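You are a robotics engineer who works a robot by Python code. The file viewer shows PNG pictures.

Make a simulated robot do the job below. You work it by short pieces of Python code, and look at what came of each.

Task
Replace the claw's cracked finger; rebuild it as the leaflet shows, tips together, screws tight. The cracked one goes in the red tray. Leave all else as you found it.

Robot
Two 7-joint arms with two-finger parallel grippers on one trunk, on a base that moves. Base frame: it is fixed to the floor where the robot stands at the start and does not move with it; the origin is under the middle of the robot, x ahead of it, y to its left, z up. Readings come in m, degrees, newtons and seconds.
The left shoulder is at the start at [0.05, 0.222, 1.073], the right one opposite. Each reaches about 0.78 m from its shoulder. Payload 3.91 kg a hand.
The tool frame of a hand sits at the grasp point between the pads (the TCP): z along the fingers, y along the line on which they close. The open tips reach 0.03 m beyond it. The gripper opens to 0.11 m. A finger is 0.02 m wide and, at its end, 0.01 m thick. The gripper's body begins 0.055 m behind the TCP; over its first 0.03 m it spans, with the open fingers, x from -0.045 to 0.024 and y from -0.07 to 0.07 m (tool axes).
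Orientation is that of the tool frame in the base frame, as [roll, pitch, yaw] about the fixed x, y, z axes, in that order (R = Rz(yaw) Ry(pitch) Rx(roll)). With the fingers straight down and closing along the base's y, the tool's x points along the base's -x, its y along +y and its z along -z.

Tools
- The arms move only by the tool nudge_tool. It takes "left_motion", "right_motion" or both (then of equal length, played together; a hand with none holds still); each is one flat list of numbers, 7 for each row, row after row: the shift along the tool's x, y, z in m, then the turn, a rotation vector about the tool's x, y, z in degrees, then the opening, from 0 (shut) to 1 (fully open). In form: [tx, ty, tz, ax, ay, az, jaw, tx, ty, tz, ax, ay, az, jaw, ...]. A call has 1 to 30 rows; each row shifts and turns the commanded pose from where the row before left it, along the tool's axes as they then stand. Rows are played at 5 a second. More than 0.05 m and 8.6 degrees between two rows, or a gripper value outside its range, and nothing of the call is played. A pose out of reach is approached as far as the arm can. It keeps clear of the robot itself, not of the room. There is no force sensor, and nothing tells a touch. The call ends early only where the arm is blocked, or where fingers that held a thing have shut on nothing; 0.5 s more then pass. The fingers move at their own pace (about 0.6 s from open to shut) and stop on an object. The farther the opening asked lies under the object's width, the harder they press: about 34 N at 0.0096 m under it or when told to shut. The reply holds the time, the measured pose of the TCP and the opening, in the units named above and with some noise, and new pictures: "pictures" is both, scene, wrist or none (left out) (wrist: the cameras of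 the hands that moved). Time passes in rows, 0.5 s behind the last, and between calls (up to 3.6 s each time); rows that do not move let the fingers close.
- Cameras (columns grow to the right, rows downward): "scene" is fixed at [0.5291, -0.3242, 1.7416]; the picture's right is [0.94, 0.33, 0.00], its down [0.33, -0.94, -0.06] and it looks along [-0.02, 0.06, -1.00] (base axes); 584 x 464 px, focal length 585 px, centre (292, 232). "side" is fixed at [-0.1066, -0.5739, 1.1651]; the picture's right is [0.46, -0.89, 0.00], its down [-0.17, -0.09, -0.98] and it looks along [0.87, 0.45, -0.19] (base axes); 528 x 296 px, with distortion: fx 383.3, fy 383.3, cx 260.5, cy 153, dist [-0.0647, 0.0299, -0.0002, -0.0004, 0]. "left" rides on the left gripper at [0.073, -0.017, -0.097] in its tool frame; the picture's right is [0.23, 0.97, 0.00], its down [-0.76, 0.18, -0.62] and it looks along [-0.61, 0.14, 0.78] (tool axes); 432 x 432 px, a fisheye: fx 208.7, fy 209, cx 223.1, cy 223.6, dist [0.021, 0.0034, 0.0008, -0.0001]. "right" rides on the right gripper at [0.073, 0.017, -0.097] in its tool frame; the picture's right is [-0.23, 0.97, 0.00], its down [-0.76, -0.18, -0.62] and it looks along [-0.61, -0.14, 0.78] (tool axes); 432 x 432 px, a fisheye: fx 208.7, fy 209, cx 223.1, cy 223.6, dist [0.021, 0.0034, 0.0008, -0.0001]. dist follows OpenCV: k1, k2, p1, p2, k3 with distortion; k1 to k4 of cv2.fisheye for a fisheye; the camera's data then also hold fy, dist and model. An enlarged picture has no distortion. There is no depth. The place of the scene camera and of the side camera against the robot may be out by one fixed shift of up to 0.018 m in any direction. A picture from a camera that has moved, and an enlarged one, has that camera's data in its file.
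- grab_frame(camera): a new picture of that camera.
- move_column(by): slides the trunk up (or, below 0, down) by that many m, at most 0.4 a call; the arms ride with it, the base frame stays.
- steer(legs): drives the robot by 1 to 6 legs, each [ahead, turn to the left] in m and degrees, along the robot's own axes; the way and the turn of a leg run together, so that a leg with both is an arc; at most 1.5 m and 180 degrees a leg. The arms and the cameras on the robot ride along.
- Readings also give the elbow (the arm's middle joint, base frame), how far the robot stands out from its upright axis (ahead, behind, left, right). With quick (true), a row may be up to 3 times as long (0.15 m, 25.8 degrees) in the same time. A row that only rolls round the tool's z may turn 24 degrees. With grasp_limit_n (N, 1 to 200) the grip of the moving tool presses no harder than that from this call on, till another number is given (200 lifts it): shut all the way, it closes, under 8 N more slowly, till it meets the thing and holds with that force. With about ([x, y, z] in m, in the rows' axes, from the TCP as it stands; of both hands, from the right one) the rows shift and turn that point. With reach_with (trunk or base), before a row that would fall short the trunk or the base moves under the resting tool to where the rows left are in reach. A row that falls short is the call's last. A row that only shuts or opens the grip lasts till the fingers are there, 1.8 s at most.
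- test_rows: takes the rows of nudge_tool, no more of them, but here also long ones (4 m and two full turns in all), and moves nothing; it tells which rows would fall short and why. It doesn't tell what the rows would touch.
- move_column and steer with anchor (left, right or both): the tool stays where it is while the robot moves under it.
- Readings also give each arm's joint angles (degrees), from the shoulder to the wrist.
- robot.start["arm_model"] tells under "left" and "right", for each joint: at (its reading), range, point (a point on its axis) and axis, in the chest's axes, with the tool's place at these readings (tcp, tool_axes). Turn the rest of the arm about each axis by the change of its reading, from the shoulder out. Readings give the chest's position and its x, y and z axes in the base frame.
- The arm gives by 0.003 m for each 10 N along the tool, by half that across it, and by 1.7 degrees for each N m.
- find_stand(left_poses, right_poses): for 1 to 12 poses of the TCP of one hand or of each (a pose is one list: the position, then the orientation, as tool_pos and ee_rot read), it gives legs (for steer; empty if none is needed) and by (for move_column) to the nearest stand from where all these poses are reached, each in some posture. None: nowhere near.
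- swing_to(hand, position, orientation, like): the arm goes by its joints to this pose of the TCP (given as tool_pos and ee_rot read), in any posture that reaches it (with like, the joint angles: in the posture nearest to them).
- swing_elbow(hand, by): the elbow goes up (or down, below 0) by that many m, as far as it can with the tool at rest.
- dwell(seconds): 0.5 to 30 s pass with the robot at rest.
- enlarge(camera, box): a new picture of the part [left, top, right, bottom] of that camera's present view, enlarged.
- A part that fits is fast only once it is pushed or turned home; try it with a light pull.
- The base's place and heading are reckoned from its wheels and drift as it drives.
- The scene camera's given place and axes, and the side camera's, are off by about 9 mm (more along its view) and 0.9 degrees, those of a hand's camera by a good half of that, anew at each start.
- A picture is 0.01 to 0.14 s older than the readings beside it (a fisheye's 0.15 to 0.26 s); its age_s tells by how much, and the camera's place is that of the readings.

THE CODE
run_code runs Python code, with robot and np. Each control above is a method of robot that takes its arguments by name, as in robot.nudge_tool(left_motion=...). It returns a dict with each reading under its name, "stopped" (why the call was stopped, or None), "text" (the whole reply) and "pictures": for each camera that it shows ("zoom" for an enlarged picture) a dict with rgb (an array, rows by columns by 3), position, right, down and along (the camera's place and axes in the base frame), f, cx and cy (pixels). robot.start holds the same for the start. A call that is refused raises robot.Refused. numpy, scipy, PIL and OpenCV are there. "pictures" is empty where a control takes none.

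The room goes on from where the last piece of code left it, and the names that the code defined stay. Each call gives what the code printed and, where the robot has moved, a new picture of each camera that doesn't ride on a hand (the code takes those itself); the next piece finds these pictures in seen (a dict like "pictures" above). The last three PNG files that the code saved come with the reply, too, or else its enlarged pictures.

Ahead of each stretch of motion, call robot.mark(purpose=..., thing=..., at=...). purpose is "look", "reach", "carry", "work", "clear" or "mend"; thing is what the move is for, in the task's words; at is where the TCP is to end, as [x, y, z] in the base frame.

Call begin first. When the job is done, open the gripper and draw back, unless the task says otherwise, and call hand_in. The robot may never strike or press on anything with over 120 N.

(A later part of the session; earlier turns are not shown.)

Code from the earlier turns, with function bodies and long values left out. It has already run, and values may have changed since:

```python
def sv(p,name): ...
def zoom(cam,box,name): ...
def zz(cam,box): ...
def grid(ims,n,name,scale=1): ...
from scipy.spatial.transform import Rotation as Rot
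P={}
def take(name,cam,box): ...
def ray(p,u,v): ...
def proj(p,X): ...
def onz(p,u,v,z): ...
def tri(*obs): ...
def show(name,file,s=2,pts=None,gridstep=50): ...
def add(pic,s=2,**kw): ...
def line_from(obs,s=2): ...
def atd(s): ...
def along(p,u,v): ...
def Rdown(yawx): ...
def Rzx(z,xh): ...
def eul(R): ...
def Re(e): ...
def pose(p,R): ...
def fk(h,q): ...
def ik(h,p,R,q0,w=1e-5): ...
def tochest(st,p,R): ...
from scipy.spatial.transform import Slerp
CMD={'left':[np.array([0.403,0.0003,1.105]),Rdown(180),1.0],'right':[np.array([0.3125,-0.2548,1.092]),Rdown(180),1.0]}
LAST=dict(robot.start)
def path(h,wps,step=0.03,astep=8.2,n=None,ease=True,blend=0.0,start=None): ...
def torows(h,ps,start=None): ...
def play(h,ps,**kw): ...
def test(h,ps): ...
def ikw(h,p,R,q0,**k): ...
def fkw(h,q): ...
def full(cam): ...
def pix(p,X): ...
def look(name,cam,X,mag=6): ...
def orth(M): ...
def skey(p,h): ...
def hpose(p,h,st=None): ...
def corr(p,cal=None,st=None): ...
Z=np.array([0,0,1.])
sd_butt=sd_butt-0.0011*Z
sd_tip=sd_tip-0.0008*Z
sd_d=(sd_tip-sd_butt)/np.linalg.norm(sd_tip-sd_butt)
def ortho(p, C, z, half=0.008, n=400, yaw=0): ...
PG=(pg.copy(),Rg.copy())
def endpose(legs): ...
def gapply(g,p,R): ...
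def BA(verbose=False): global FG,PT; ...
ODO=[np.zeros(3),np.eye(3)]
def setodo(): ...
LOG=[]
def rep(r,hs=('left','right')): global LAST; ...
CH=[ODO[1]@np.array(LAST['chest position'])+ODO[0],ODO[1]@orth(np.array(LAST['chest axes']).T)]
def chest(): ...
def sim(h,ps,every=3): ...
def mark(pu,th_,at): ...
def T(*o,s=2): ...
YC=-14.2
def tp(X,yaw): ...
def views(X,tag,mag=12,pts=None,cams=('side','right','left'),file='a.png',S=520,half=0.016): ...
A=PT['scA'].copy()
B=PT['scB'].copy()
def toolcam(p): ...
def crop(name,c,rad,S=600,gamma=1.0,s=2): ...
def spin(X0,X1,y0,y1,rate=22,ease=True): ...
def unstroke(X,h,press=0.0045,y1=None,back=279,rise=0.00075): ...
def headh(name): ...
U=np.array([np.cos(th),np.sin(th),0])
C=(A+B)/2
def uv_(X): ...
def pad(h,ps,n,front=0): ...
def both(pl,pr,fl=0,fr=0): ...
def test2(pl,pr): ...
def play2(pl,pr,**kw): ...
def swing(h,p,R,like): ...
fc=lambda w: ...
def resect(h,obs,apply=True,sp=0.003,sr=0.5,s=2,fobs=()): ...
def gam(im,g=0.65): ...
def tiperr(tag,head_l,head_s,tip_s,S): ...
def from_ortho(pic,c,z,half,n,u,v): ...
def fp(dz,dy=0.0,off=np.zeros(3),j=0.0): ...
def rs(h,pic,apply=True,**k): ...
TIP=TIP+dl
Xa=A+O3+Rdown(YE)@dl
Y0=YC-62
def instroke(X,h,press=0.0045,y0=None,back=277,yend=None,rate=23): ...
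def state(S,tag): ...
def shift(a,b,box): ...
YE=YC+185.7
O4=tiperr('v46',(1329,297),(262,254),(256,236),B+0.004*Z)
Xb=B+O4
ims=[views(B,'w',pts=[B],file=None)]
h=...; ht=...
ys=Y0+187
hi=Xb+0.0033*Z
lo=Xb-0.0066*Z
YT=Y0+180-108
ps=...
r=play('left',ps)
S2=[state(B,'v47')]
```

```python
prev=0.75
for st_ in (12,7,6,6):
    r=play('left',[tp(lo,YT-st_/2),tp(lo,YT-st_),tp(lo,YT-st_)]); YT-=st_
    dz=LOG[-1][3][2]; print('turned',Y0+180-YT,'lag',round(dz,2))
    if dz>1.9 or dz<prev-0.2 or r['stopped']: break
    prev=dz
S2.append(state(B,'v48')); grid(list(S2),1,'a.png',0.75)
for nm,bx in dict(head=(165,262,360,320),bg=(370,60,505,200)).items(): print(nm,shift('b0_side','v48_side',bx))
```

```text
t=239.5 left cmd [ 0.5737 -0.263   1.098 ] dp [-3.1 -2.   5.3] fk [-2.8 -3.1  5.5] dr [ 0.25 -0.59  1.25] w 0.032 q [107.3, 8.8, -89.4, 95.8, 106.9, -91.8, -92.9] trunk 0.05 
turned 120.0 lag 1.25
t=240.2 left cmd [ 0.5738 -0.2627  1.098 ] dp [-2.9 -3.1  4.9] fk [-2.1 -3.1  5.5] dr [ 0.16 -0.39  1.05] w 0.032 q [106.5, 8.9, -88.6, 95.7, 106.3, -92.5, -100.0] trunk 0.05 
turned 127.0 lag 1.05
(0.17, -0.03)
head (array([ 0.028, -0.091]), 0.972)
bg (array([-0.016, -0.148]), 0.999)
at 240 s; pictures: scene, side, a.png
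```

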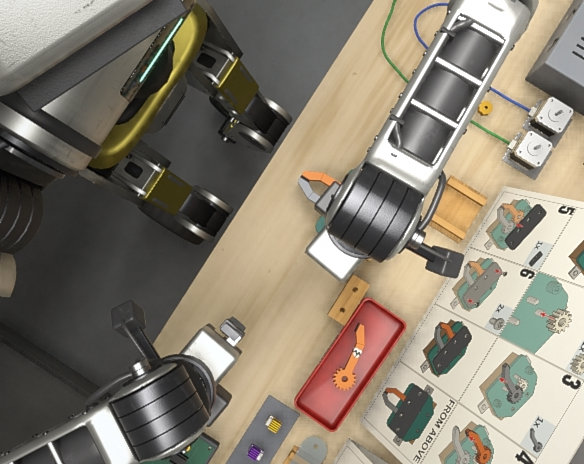

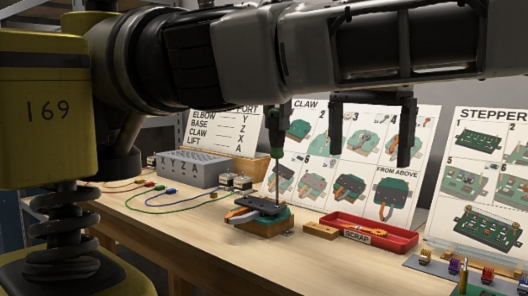

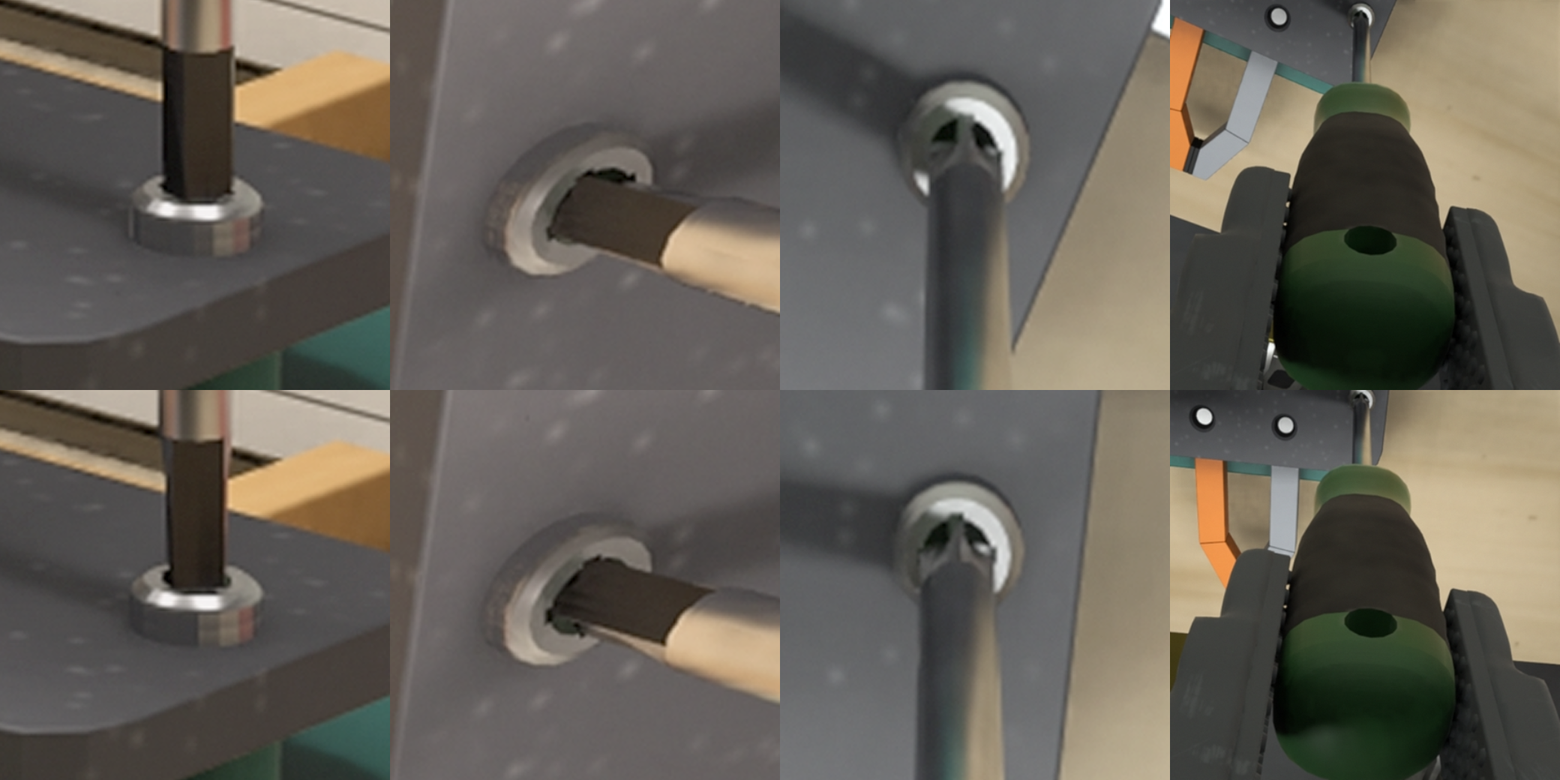

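```python
r=robot.dwell(seconds=0.5); rep(r,('left',))
def yawq(q): R=fkw('left',q)[1]; return np.degrees(np.arctan2(R[1,0],R[0,0]))
for nm,q,y in [('hoverA',[125.8,23.8,-108.9,107.0,120.8,-78.7,125.9],230.5),('Arun',[101.5,26.7,-83.0,109.3,103.4,-97.9,-157.0],-62),('A1',[113.9,25.4,-97.0,107.9,111.5,-87.3,-11.0],86),('A2',[113.3,25.6,-96.2,108.2,110.9,-87.8,-16.2],80),('hoverB',[125.1,6.4,-107.7,94.5,124.5,-76.6,85.0],185.7),('Brun',[103.6,8.9,-85.2,95.7,103.7,-95.6,-152.7],-62),('B108',[108.6,8.5,-90.8,95.5,108.2,-90.7,-81.8],10),('B120',[107.3,8.8,-89.4,95.8,106.9,-91.8,-92.9],-2),('B127',[106.5,8.9,-88.6,95.7,106.3,-92.5,-100.0],-9),('now',LAST['left_joint angles'],-9)]:
    print(nm,round((yawq(q)-YC-y+180)%360-180,2))
look('l49','left',C,4); show(corr('l49'),'a.png',2)
views(B,'v49',file=None); grid([gam(P[n]['rgb'][80:380,110:410]) for n in('v47_right','v47_left','v49_right','v49_left')],2,'b.png',2)
```

```text
t=240.7 left cmd [ 0.5738 -0.2627  1.098 ] dp [-2.9 -3.2  4.9] fk [-2.2 -3.1  6. ] dr [ 0.16 -0.39  0.95] w 0.032 q [106.5, 8.9, -88.5, 95.7, 106.3, -92.6, -100.1] trunk 0.05 
hoverA 0.17
Arun 0.22
A1 1.78
A2 2.16
hoverB 0.28
Brun 0.66
B108 0.65
B120 1.15
B127 1.04
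now 0.91
at 241 s; pictures: scene, side, a.png, b.png
```

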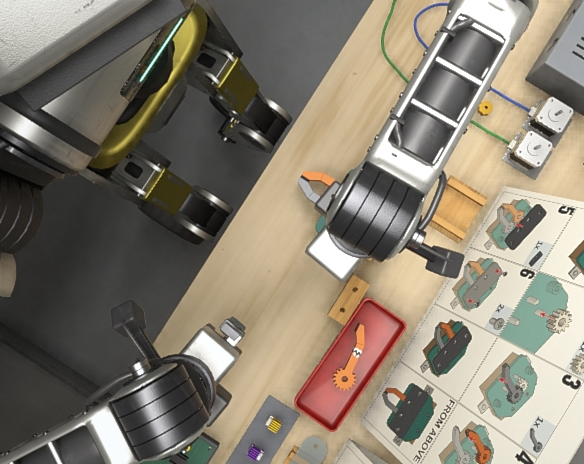

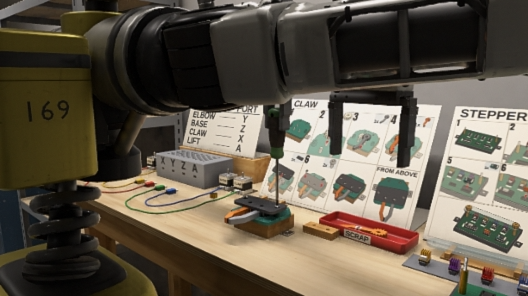

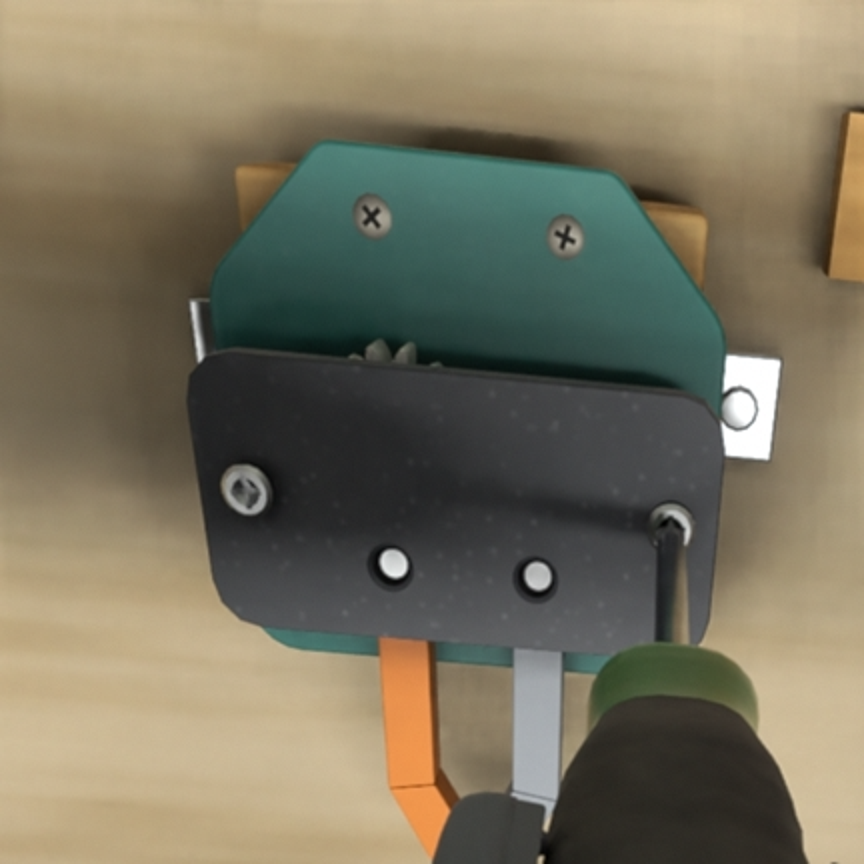

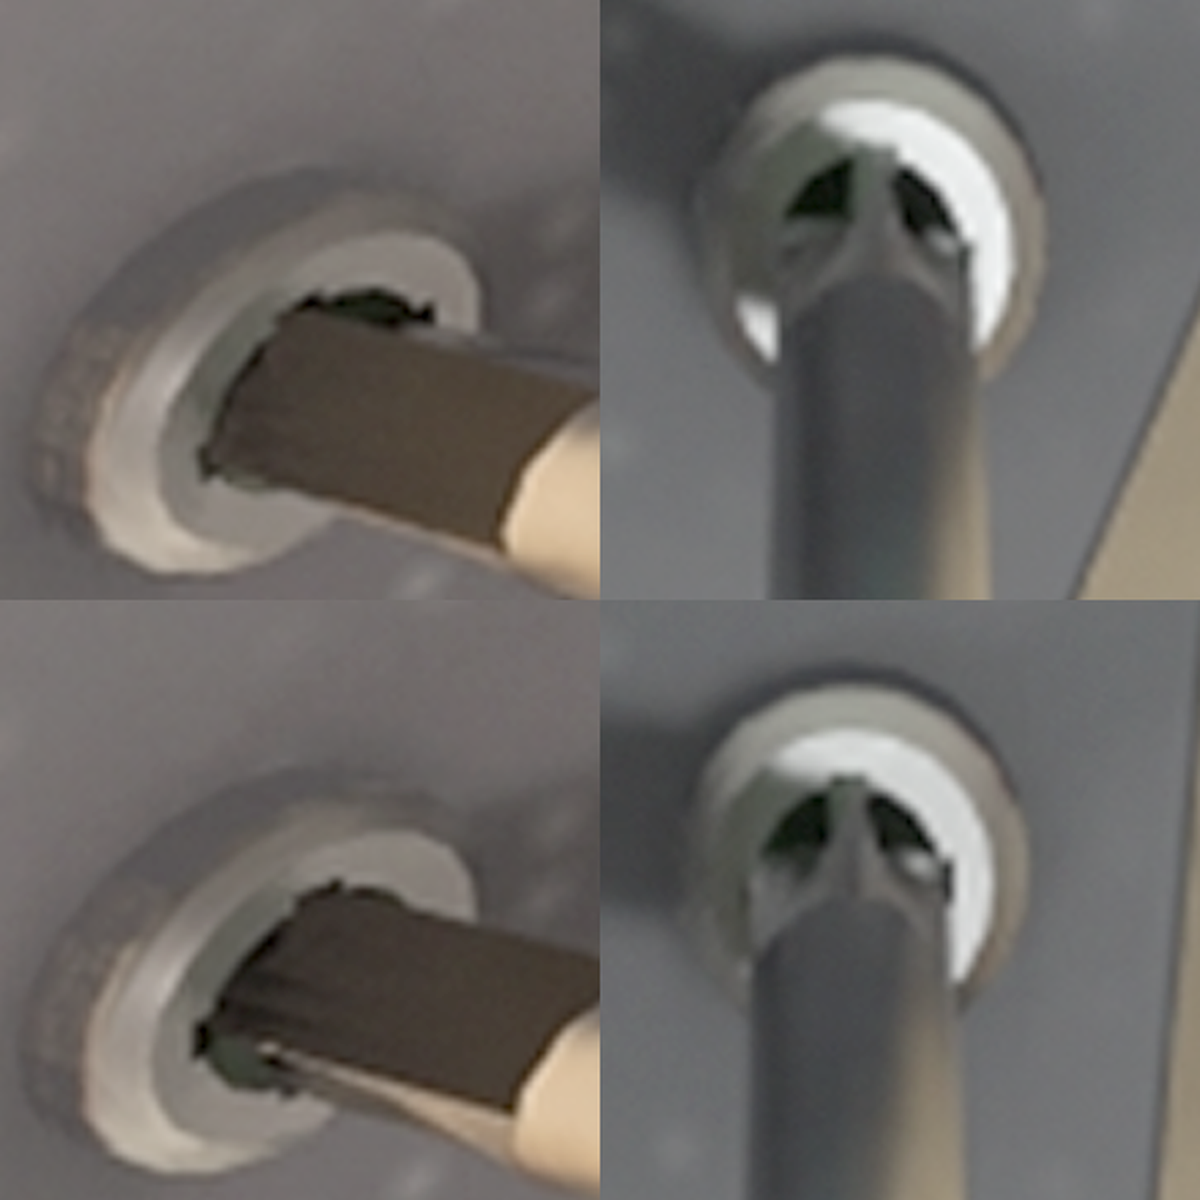

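```python
def nip(X,st_):
    global YT
    r=play('left',[tp(X,YT-st_/2),tp(X,YT-st_)]); YT-=st_
    r=robot.dwell(seconds=0.5); rep(r,('left',)); return (yawq(r['left_joint angles'])-YT+180)%360-180
lag=nip(lo,10); print(Y0+180-YT,lag)
S2.append(state(B,'v50')); grid(S2[-2:],1,'a.png',0.75)
for nm,bx in dict(head=(165,262,360,320),bg=(370,60,505,200),shaft=(230,40,295,100)).items(): print(nm,shift('v49_side','v50_side',bx))
```

```text
t=241.5 left cmd [ 0.5739 -0.2624  1.098 ] dp [-2.8 -3.1  5.3] fk [-2.6 -4.2  4.8] dr [ 0.4  -0.49  1.35] w 0.032 q [106.2, 8.6, -88.4, 95.5, 106.0, -92.9, -109.6] trunk 0.05 
t=242.0 left cmd [ 0.5739 -0.2624  1.098 ] dp [-2.8 -3.2  5.3] fk [-2.1 -4.   4.9] dr [ 0.4  -0.49  1.25] w 0.032 q [106.2, 8.6, -88.4, 95.4, 106.0, -93.0, -109.7] trunk 0.05 
137.0 1.2959462906971453
(0.17, -0.03)
head (array([0.003, 0.003]), 0.994)
bg (array([-0.028,  0.016]), 1.0)
shaft (array([-0.085,  0.028]), 0.984)
at 242 s; pictures: scene, side, a.png
```

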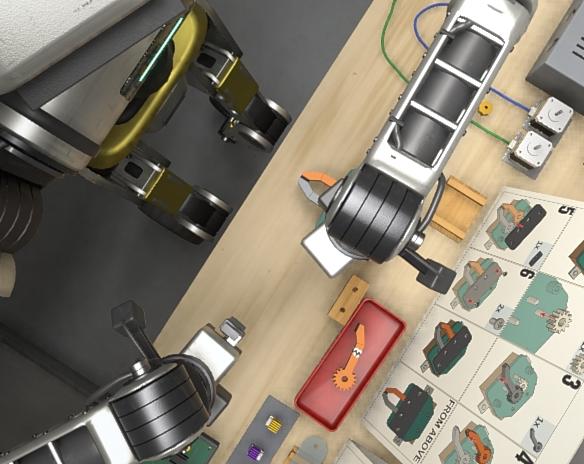

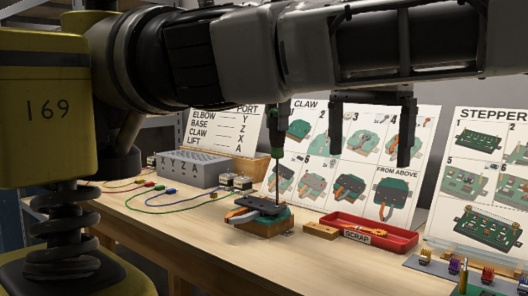

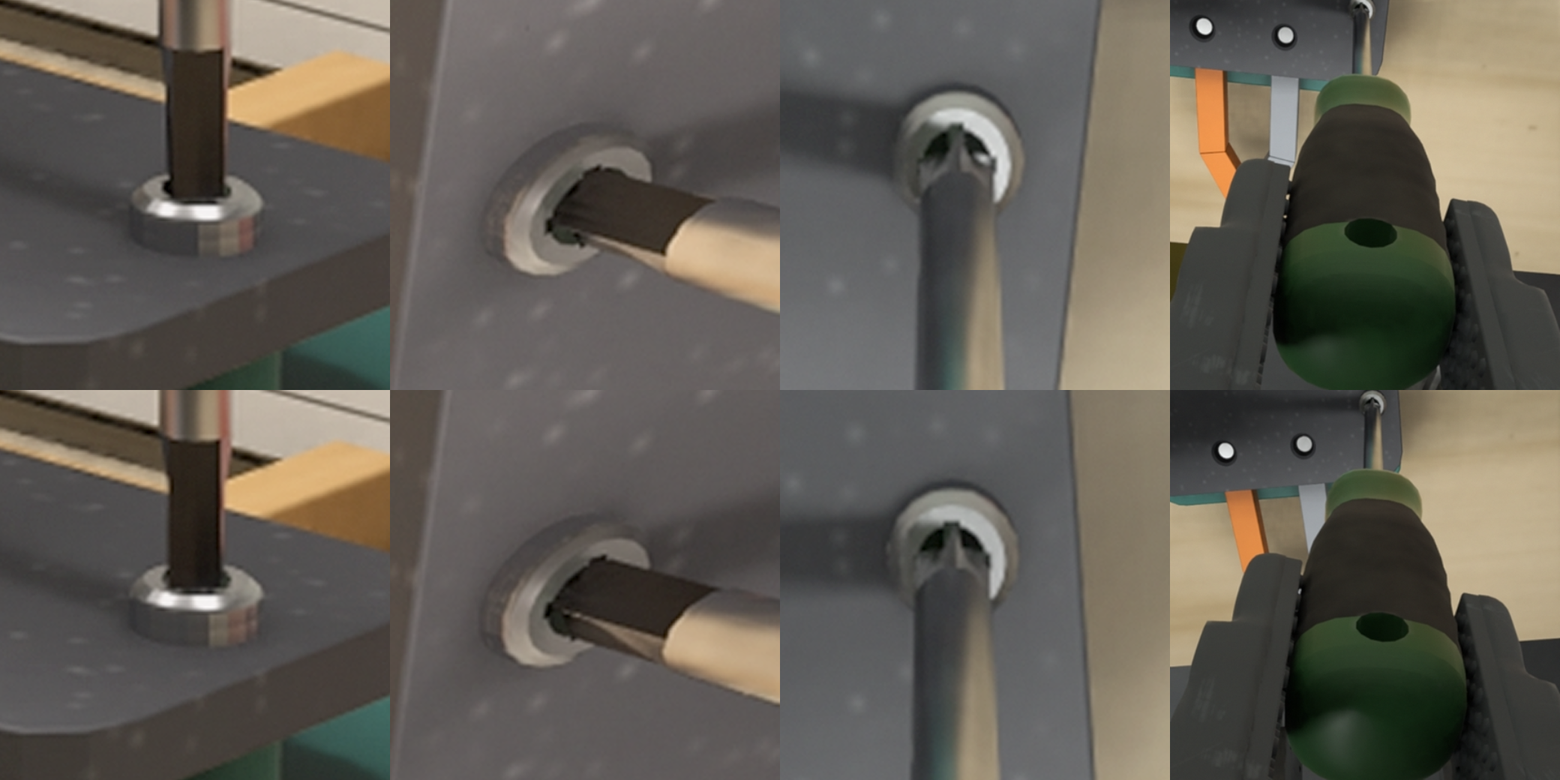

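```python
prev=lag
for st_ in (10,8):
    lag=nip(lo,st_); print('turned',Y0+180-YT,'lag',round(lag,2))
    if lag>1.75 or lag<prev: break
    prev=lag
S2.append(state(B,'v51')); grid(S2[-2:],1,'a.png',0.75)
for nm,bx in dict(head=(165,262,360,320),bg=(370,60,505,200),shaft=(230,40,295,100)).items(): print(nm,shift('v49_side','v51_side',bx))
```

```text
t=242.8 left cmd [ 0.5742 -0.262   1.098 ] dp [-3.2 -3.4  5.3] fk [-2.8 -4.4  4.8] dr [ 0.46 -0.69  1.65] w 0.032 q [105.3, 8.6, -87.4, 95.6, 105.1, -93.8, -118.9] trunk 0.05 
t=243.3 left cmd [ 0.5742 -0.262   1.098 ] dp [-3.1 -3.3  5.3] fk [-2.8 -4.4  4.8] dr [ 0.24 -0.63  1.65] w 0.032 q [105.3, 8.6, -87.4, 95.6, 105.1, -93.8, -119.0] trunk 0.05 
turned 147.0 lag 1.59
t=244.2 left cmd [ 0.5744 -0.2618  1.098 ] dp [-3.3 -4.7  4.2] fk [-2.7 -5.   4.7] dr [ 0.6  -0.41  1.85] w 0.032 q [104.5, 8.4, -86.6, 95.3, 104.5, -94.7, -126.7] trunk 0.05 
t=244.7 left cmd [ 0.5744 -0.2618  1.098 ] dp [-3.3 -4.7  4.2] fk [-2.7 -5.   4.7] dr [ 0.6  -0.41  1.65] w 0.032 q [104.5, 8.4, -86.6, 95.3, 104.5, -94.7, -126.8] trunk 0.05 
turned 155.0 lag 1.72
(0.17, 0.03)
head (array([0.016, 0.009]), 0.993)
bg (array([-0.035,  0.016]), 0.999)
shaft (array([ 0.035, -0.009]), 0.931)
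at 245 s; pictures: scene, side, a.png
```

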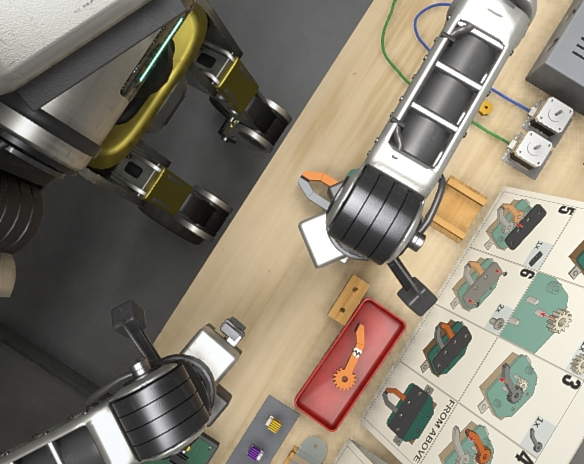

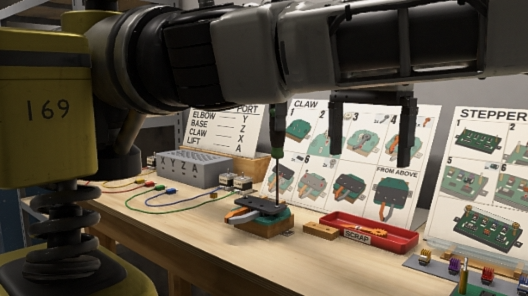

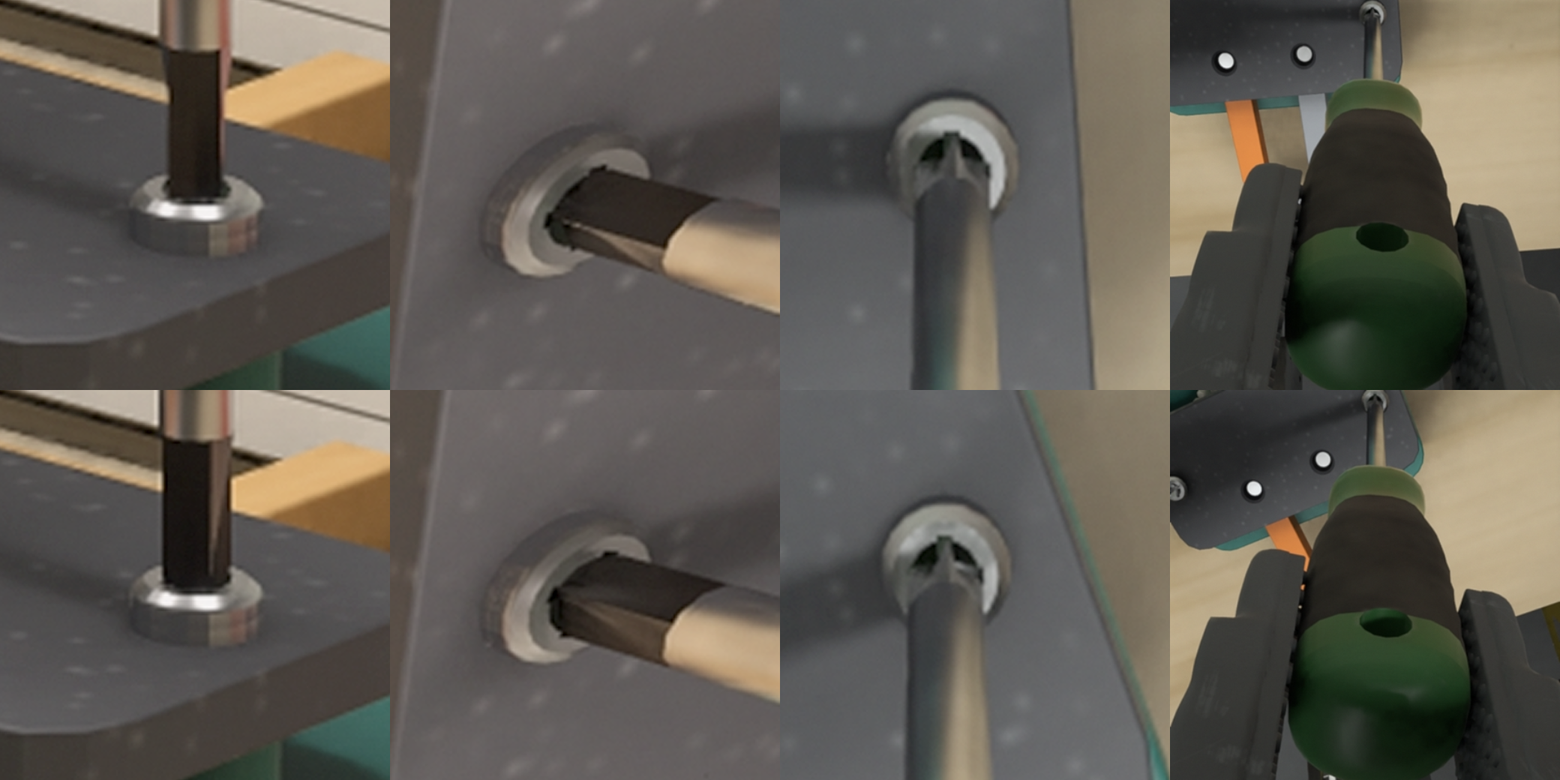

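```python
pg,Rg=PG
pre=[tp(lo+0.002*Z,YT+2),tp(Xb+0.003*Z,YT+3),tp(Xb+0.016*Z,YT+4)]
sl=Slerp([0,1],Rot.from_matrix([Rdown(-27.4),Rg]))
way=[(np.array([0.56,-0.20,1.14]),Rdown(-38),0),(np.array([0.535,-0.07,1.07]),sl(0.4).as_matrix(),0),(pg+0.07*Z,sl(0.97).as_matrix(),0),(pg+0.02*Z,Rg,0)]
ps=pre+path('left',way,step=0.028,astep=7.5,blend=0.8,start=pre[-1])
print(len(ps),test('left',ps+[(pg,Rg,0),(pg-0.03*sd_d+0.01*Z,Rg,.5),(pg-0.06*sd_d+0.06*Z,Rg,.5)]))
sim('left',ps+[(pg,Rg,0),(pg-0.06*sd_d+0.06*Z,Rg,.5)],2)
print([np.round(p+R@TIP,3) for p,R,_ in ps[::2]])
```

```text
21 left hand would fall short: row 10, 11, 12, 13, 14, 15, 16, 17, 18, 19, 20, 21, 22, 23, 24 (row 10: joint 4 at its end (1 is at the shoulder); short by 0.008 m and 2.0 degrees; no clear posture reaches the last pose from here; it does with the base -0.1 m ahead and 0.0 to the left; it does with the tool turned by [-5.0, -9.0, -11.0] degrees about the base axes; with reach_with the robot looks for a place from which the rows are in reach)
0 [ 104.   10.  -87.   96.  104.  -94. -127.] 0.0 tip [ 0.5744 -0.2618  1.07  ] elbow [0.6163 0.0225 1.2643]
2 [ 106.   10.  -85.   95.  106.  -96. -126.] 0.0 tip [ 0.5743 -0.2619  1.0906] elbow [0.6132 0.0217 1.275 ]
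4 [ 108.   16.  -84.  103.  109.  -97. -118.] 0.0 tip [ 0.5655 -0.2237  1.1026] elbow [0.6143 0.0578 1.2824]
6 [ 109.   27.  -83.  118.  106.  -94. -108.] 0.0 tip [ 0.5582 -0.1779  1.0974] elbow [0.6105 0.112  1.2828]
8 [108.  38. -84. 137.  94. -89. -97.] 0.0 tip [ 0.5548 -0.135   1.074 ] elbow [0.5989 0.1685 1.2711]
10 [ 95.  43. -75. 143.  83. -99. -95.] 0.0404 tip [ 0.5513 -0.092   1.0517] elbow [0.6009 0.1893 1.2149]
12 [  69.   38.  -62.  143.   62. -114. -101.] 0.0918 tip [ 0.55   -0.0702  1.0219] elbow [0.5991 0.1678 1.1119]
14 [ 103.  -21. -146.  143.   46. -114.   -5.] 0.1048 tip [ 0.5488 -0.0585  0.989 ] elbow [ 0.561  -0.1177  1.236 ]
16 [ 102.  -22. -146.  143.   48. -114.   -2.] 0.1025 tip [ 0.5463 -0.0461  0.9571] elbow [ 0.5591 -0.1206  1.2335]
18 [ 101.  -22. -146.  143.   49. -114.    1.] 0.1281 tip [ 0.5435 -0.0364  0.9207] elbow [ 0.56   -0.1208  1.2274]
20 [  98.  -22. -146.  143.   48. -114.    1.] 0.1428 tip [ 0.5434 -0.036   0.8839] elbow [ 0.5613 -0.1212  1.2148]
22 [  96.  -22. -146.  143.   53. -114.    4.] 0.1582 tip [ 0.4902 -0.0084  0.9279] elbow [ 0.5619 -0.1214  1.2047]
[array([ 0.576, -0.264,  0.907]), array([ 0.576, -0.264,  0.928]), array([ 0.567, -0.225,  0.94 ]), array([ 0.575, -0.189,  0.936]), array([ 0.602, -0.162,  0.921]), array([ 0.626, -0.132,  0.913]), array([ 0.652, -0.123,  0.907]), array([ 0.673, -0.123,  0.906]), array([ 0.685, -0.118,  0.911]), array([ 0.687, -0.111,  0.907]), array([ 0.688, -0.111,  0.875])]
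at 245 s; pictures: scene, side
```

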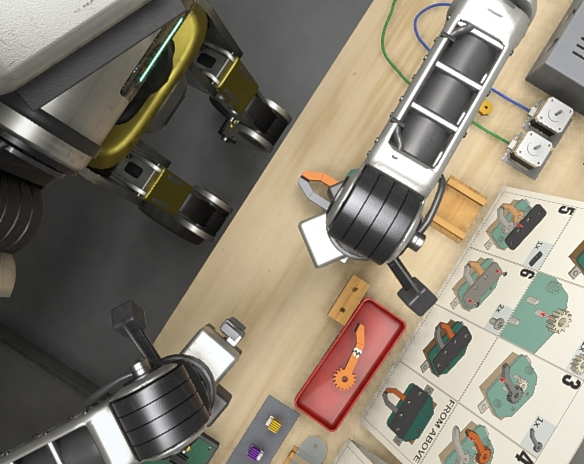

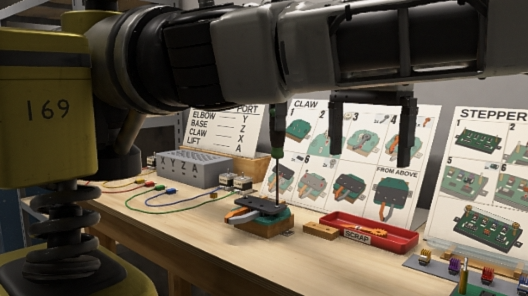

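```python
mark('clear','second screw',tp(Xb+0.04*Z,-40)[0])
r=play('left',pre+[tp(Xb+0.032*Z,-42),tp(Xb+0.04*Z,-38)])
print(r['right_elbow'],r['stands out'])
take('d_end','side',[215,190,303,240]); look('l52','left',C-0.02*U,4.5); look('r52','right',C-0.03*U,7)
grid([P['d_claw']['rgb'],P['d_end']['rgb']],1,'a.png',2); grid([P['l52']['rgb'],P['r52']['rgb']],2,'b.png',1.7)
CH0=[CH[0].copy(),CH[1].copy()]
bk=-0.2*CH[1][:,0]; bk[2]=0; CH[0]=CH0[0]+bk
st0=(CMD['left'][0]+bk,CMD['left'][1],0)
way=[(np.array([0.445,-0.12,1.135]),sl(0.12).as_matrix(),0),(np.array([0.505,-0.04,1.07]),sl(0.5).as_matrix(),0),(pg+0.07*Z,sl(0.97).as_matrix(),0),(pg+0.02*Z,Rg,0)]
ps=path('left',way,step=0.028,astep=7.5,blend=0.8,start=st0)
sim('left',ps+[(pg,Rg,0),(pg-0.06*sd_d+0.06*Z,Rg,.5)],2); print([uv_(p+R@TIP) for p,R,_ in ps[::2]]); CH[0]=CH0[0]
```

```text
t=246.1 left cmd [ 0.5741 -0.2622  1.1446] dp [-3.6 -3.2  0.2] fk [-4.1 -4.   1.9] dr [ 0.08 -0.06  0.75] w 0.032 q [109.7, 8.2, -84.5, 92.2, 110.0, -97.3, -116.2] trunk 0.05 
[0.2491, -0.657, 1.2198] [0.465, 0.293, 0.297, 0.561]
0 [ 109.   12.  -85.   95.  109.  -97. -117.] 0.0 tip [ 0.3899 -0.1992  1.1133] elbow [0.4166 0.0874 1.291 ]
2 [ 109.   22.  -86.  103.  104.  -94. -115.] 0.0 tip [ 0.4235 -0.1562  1.1088] elbow [0.4189 0.1409 1.286 ]
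4 [ 108.   33.  -87.  111.   97.  -91. -114.] 0.0 tip [ 0.457  -0.1157  1.0987] elbow [0.4129 0.1941 1.2749]
6 [ 105.   45.  -90.  124.   79.  -81. -112.] 0.0 tip [ 0.4901 -0.0831  1.0732] elbow [0.3966 0.2526 1.2489]
8 [  98.   57.  -95.  133.   55.  -71. -110.] 0.0 tip [ 0.52   -0.0533  1.0467] elbow [0.3691 0.3032 1.2145]
10 [  84.   62. -100.  137.   19.  -63.  -98.] 0.0 tip [ 0.5315 -0.0454  1.0068] elbow [0.351  0.3242 1.1718]
12 [  67.   63. -104.  132.  -20.  -60.  -81.] 0.0 tip [ 0.5387 -0.0405  0.9654] elbow [0.3382 0.3281 1.128 ]
14 [  56.   58. -107.  119.  -50.  -63.  -62.] 0.0 tip [ 0.5431 -0.0362  0.9221] elbow [0.3355 0.3145 1.0882]
16 [  51.   53. -108.  111.  -58.  -65.  -56.] 0.0 tip [ 0.5434 -0.036   0.8839] elbow [0.3369 0.2997 1.0661]
18 [  51.   64. -110.  127.  -60.  -69.  -62.] 0.0 tip [ 0.4902 -0.0084  0.9279] elbow [0.3096 0.3392 1.0918]
[array([-188.7,  -29. ,  950.9]), array([-152.8,   17.5,  947.5]), array([-110.8,   61.2,  941.2]), array([-49.3,  92.2, 931. ]), array([  4.7, 120.8, 928.8]), array([ 39.3, 125.4, 920.9]), array([ 61.8, 128. , 917. ]), array([ 71.6, 131.7, 907.8]), array([ 72.2, 131.8, 875.4])]
at 246 s; pictures: scene, side, a.png, b.png
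```

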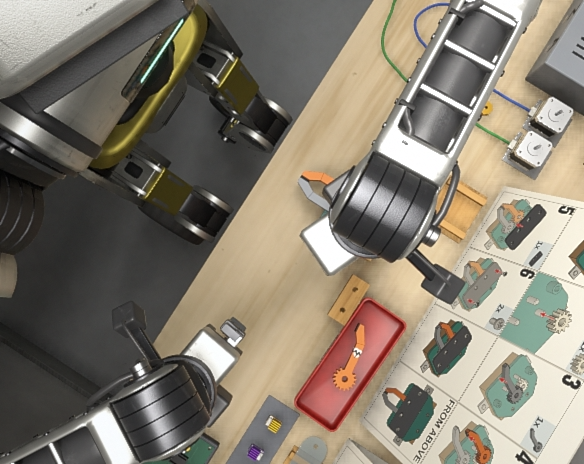

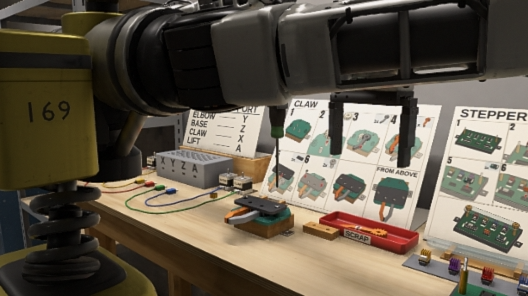

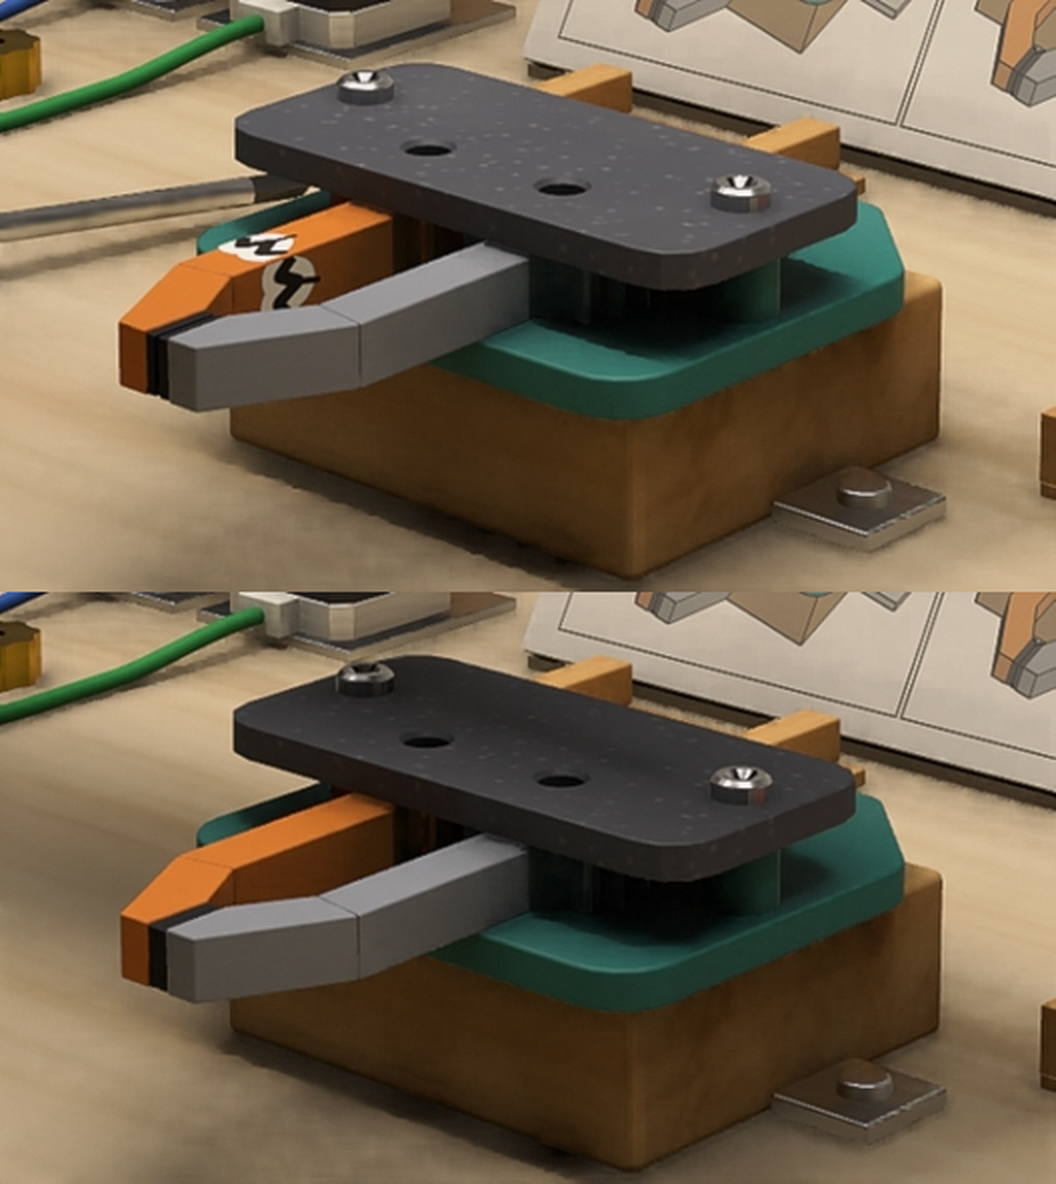

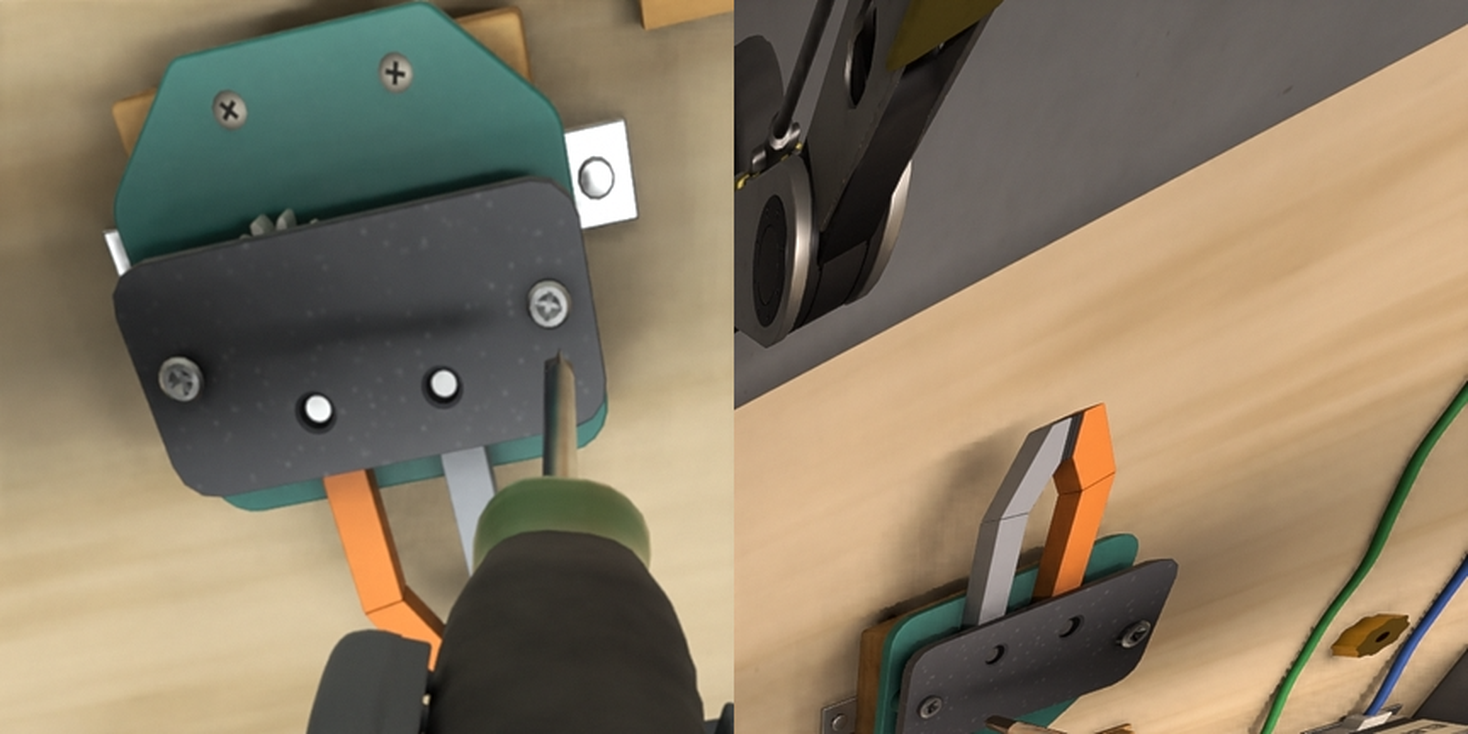

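```python
mark('carry','screwdriver',pg)
b0=np.array(LAST['robot x, y, heading'])
r=robot.steer(legs=[[-0.2,0.0]]); b1=np.array(r['robot x, y, heading']); print(b0,b1,r['stopped'])
Rz=Rot.from_euler('z',b1[2]-b0[2],degrees=True).as_matrix(); w0=ODO[1]@np.r_[b0[:2],0]+ODO[0]; w1=ODO[1]@np.r_[b1[:2],0]+ODO[0]
for h in CMD: CMD[h]=[Rz@(CMD[h][0]-w0)+w1,Rz@CMD[h][1],CMD[h][2]]
CH[0]=Rz@(CH[0]-w0)+w1; CH[1]=Rz@CH[1]; rep(r)
look('l53','left',C-0.05*U,3.5); show(corr('l53'),'a.png',2,[PT[k] for k in('scA','scB','wA','wB','geo','gei','oeo','oei','gto','tabf','tabb')])
take('s_end','scene',[290,165,415,265]); show('s_end','b.png')
```

```text
[  0.2233  -0.1328 -14.7   ] [  0.034   -0.0853 -14.3   ] None
t=247.9 left cmd [ 0.3858 -0.2117  1.1446] dp [-5.9 -0.9 -0.4] fk [-3.9 -4.1  1.4] dr [0.14 0.02 0.55] w 0.032 q [109.7, 8.2, -84.6, 92.2, 110.0, -97.2, -116.2] trunk 0.051 
t=247.9 right cmd [ 0.2717 -0.4182  1.0818] dp [-1.7  3.3 -0.7] fk [-0.9 -0.6  0.9] dr [ 0.38  0.03 -0.44] w 0.1081 q [104.2, 72.4, -86.6, 131.8, -75.2, 99.6, -111.8] trunk 0.051
at 248 s; pictures: scene, side, a.png, b.png
```

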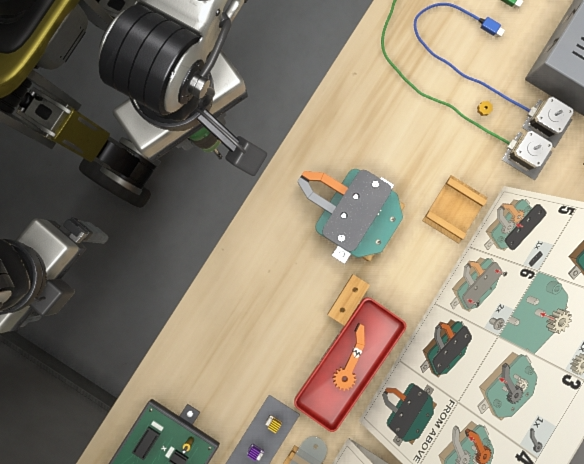

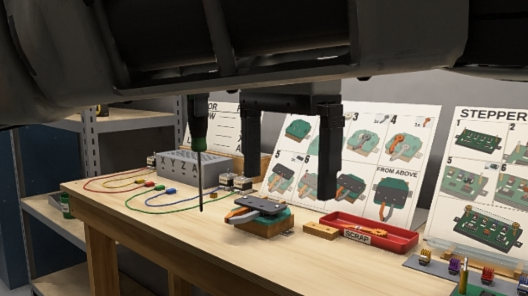

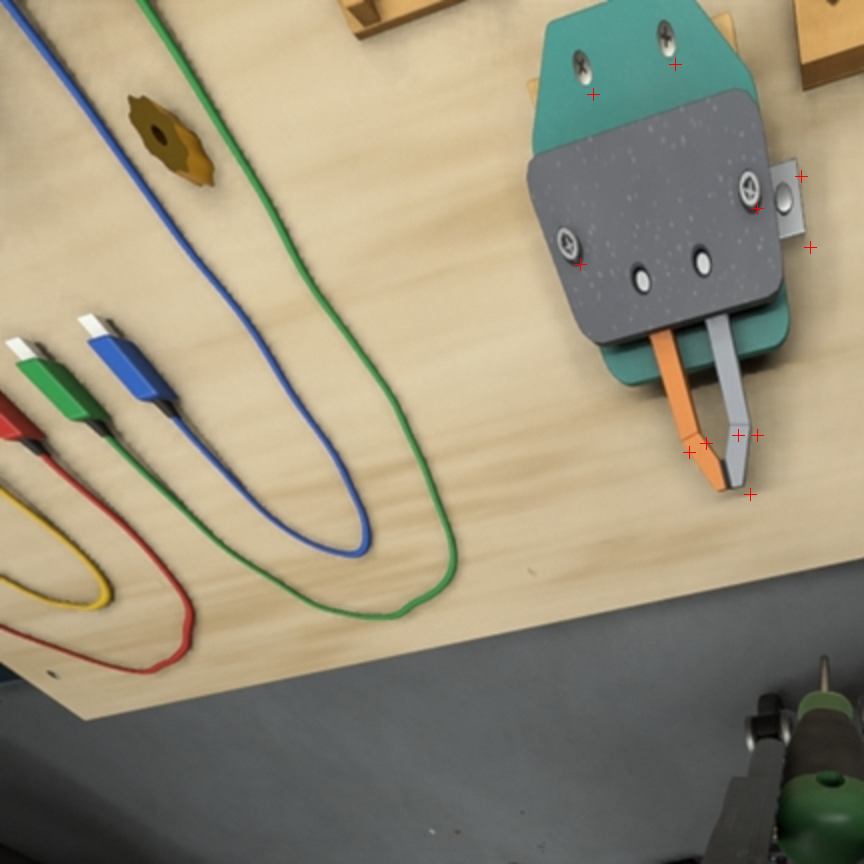

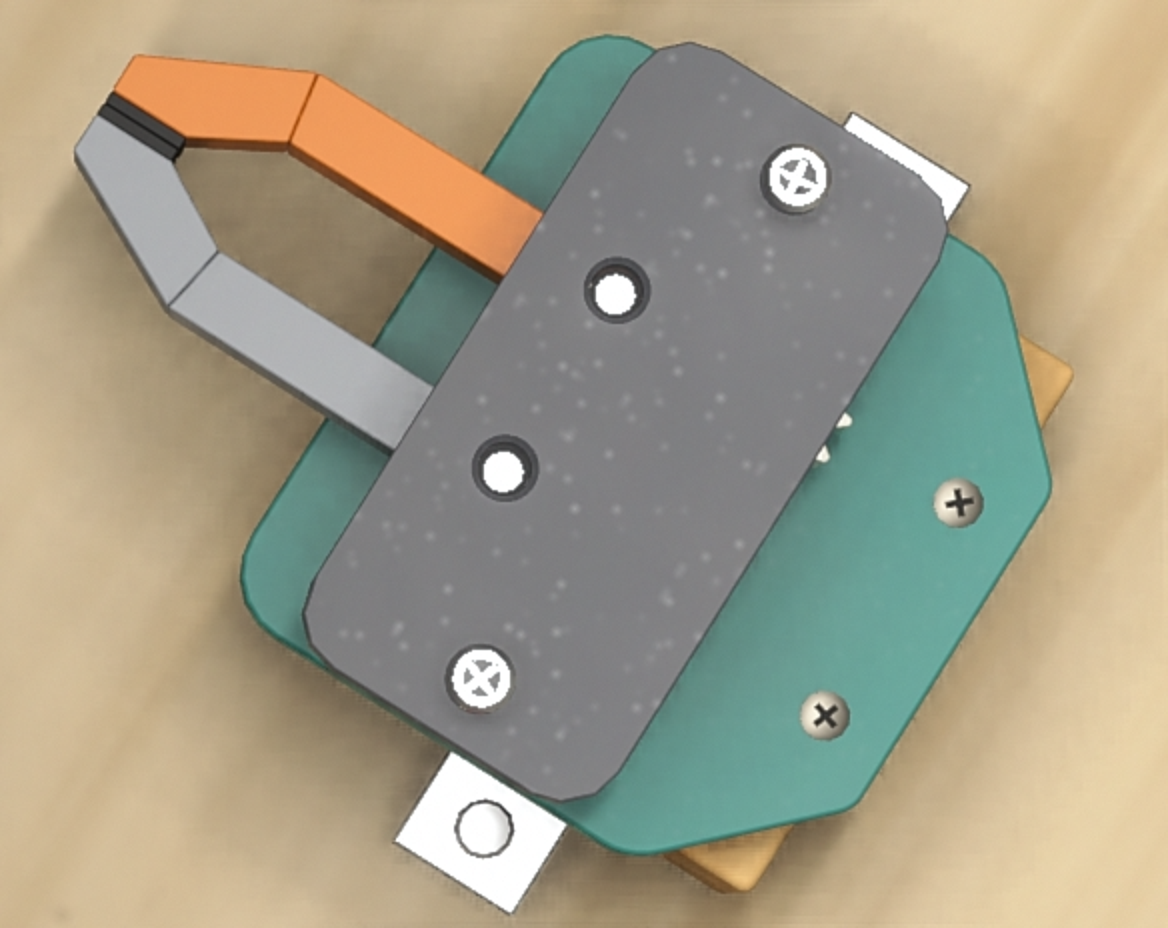

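```python
resect('left',[('l53',k,*uv) for k,uv in dict(scA=(567,244),scB=(749,189),wA=(582,66),wB=(666,37),geo=(749,425),gei=(729,425),oeo=(681,440),oei=(698,432),tabf=(805,232),tabb=(795,158)).items()],sp=0.006,sr=0.3)
way=[(np.array([0.445,-0.12,1.135]),sl(0.12).as_matrix(),0),(np.array([0.505,-0.04,1.07]),sl(0.5).as_matrix(),0),(pg+0.07*Z,sl(0.97).as_matrix(),0),(pg-0.004*sd_d+0.022*Z,Rg,0)]
ps=path('left',way,step=0.028,astep=7.5,blend=0.8)+[(pg-0.004*sd_d+0.016*Z,Rg,0)]*2
tx=test('left',ps+[(pg,Rg,0),(pg-0.03*sd_d+0.01*Z,Rg,.5),(pg-0.06*sd_d+0.06*Z,Rg,.5)]); print(len(ps),tx)
if 'every' in tx:
    r=play('left',ps)
    t,R=CMD['left'][:2]; ax=[t+R@np.array([0,0,-0.0135]),t+R@TIP,sd_butt,sd_tip]
    look('d54','side',pg+0.07*sd_d,3.5); look('s54','scene',pg+0.05*sd_d,3)
    show(corr('d54'),'a.png',3,ax); show(corr('s54'),'b.png',2,ax)
```

```text
left off [-4.3289 -2.3724 -2.5814] [0.0455 0.1593 0.4631] rms 0.5811159196834794
19 every row is in reach
t=252.5 left cmd [ 0.5133 -0.0204  0.8822] dp [-0.6  2.3  2.6] fk [ 0.2 -1.3  4.2] dr [ 0.04  0.15 -0.05] w 0.032 q [50.4, 53.9, -107.9, 112.1, -58.3, -65.8, -56.3] trunk 0.051
at 253 s; pictures: scene, side, a.png, b.png
```

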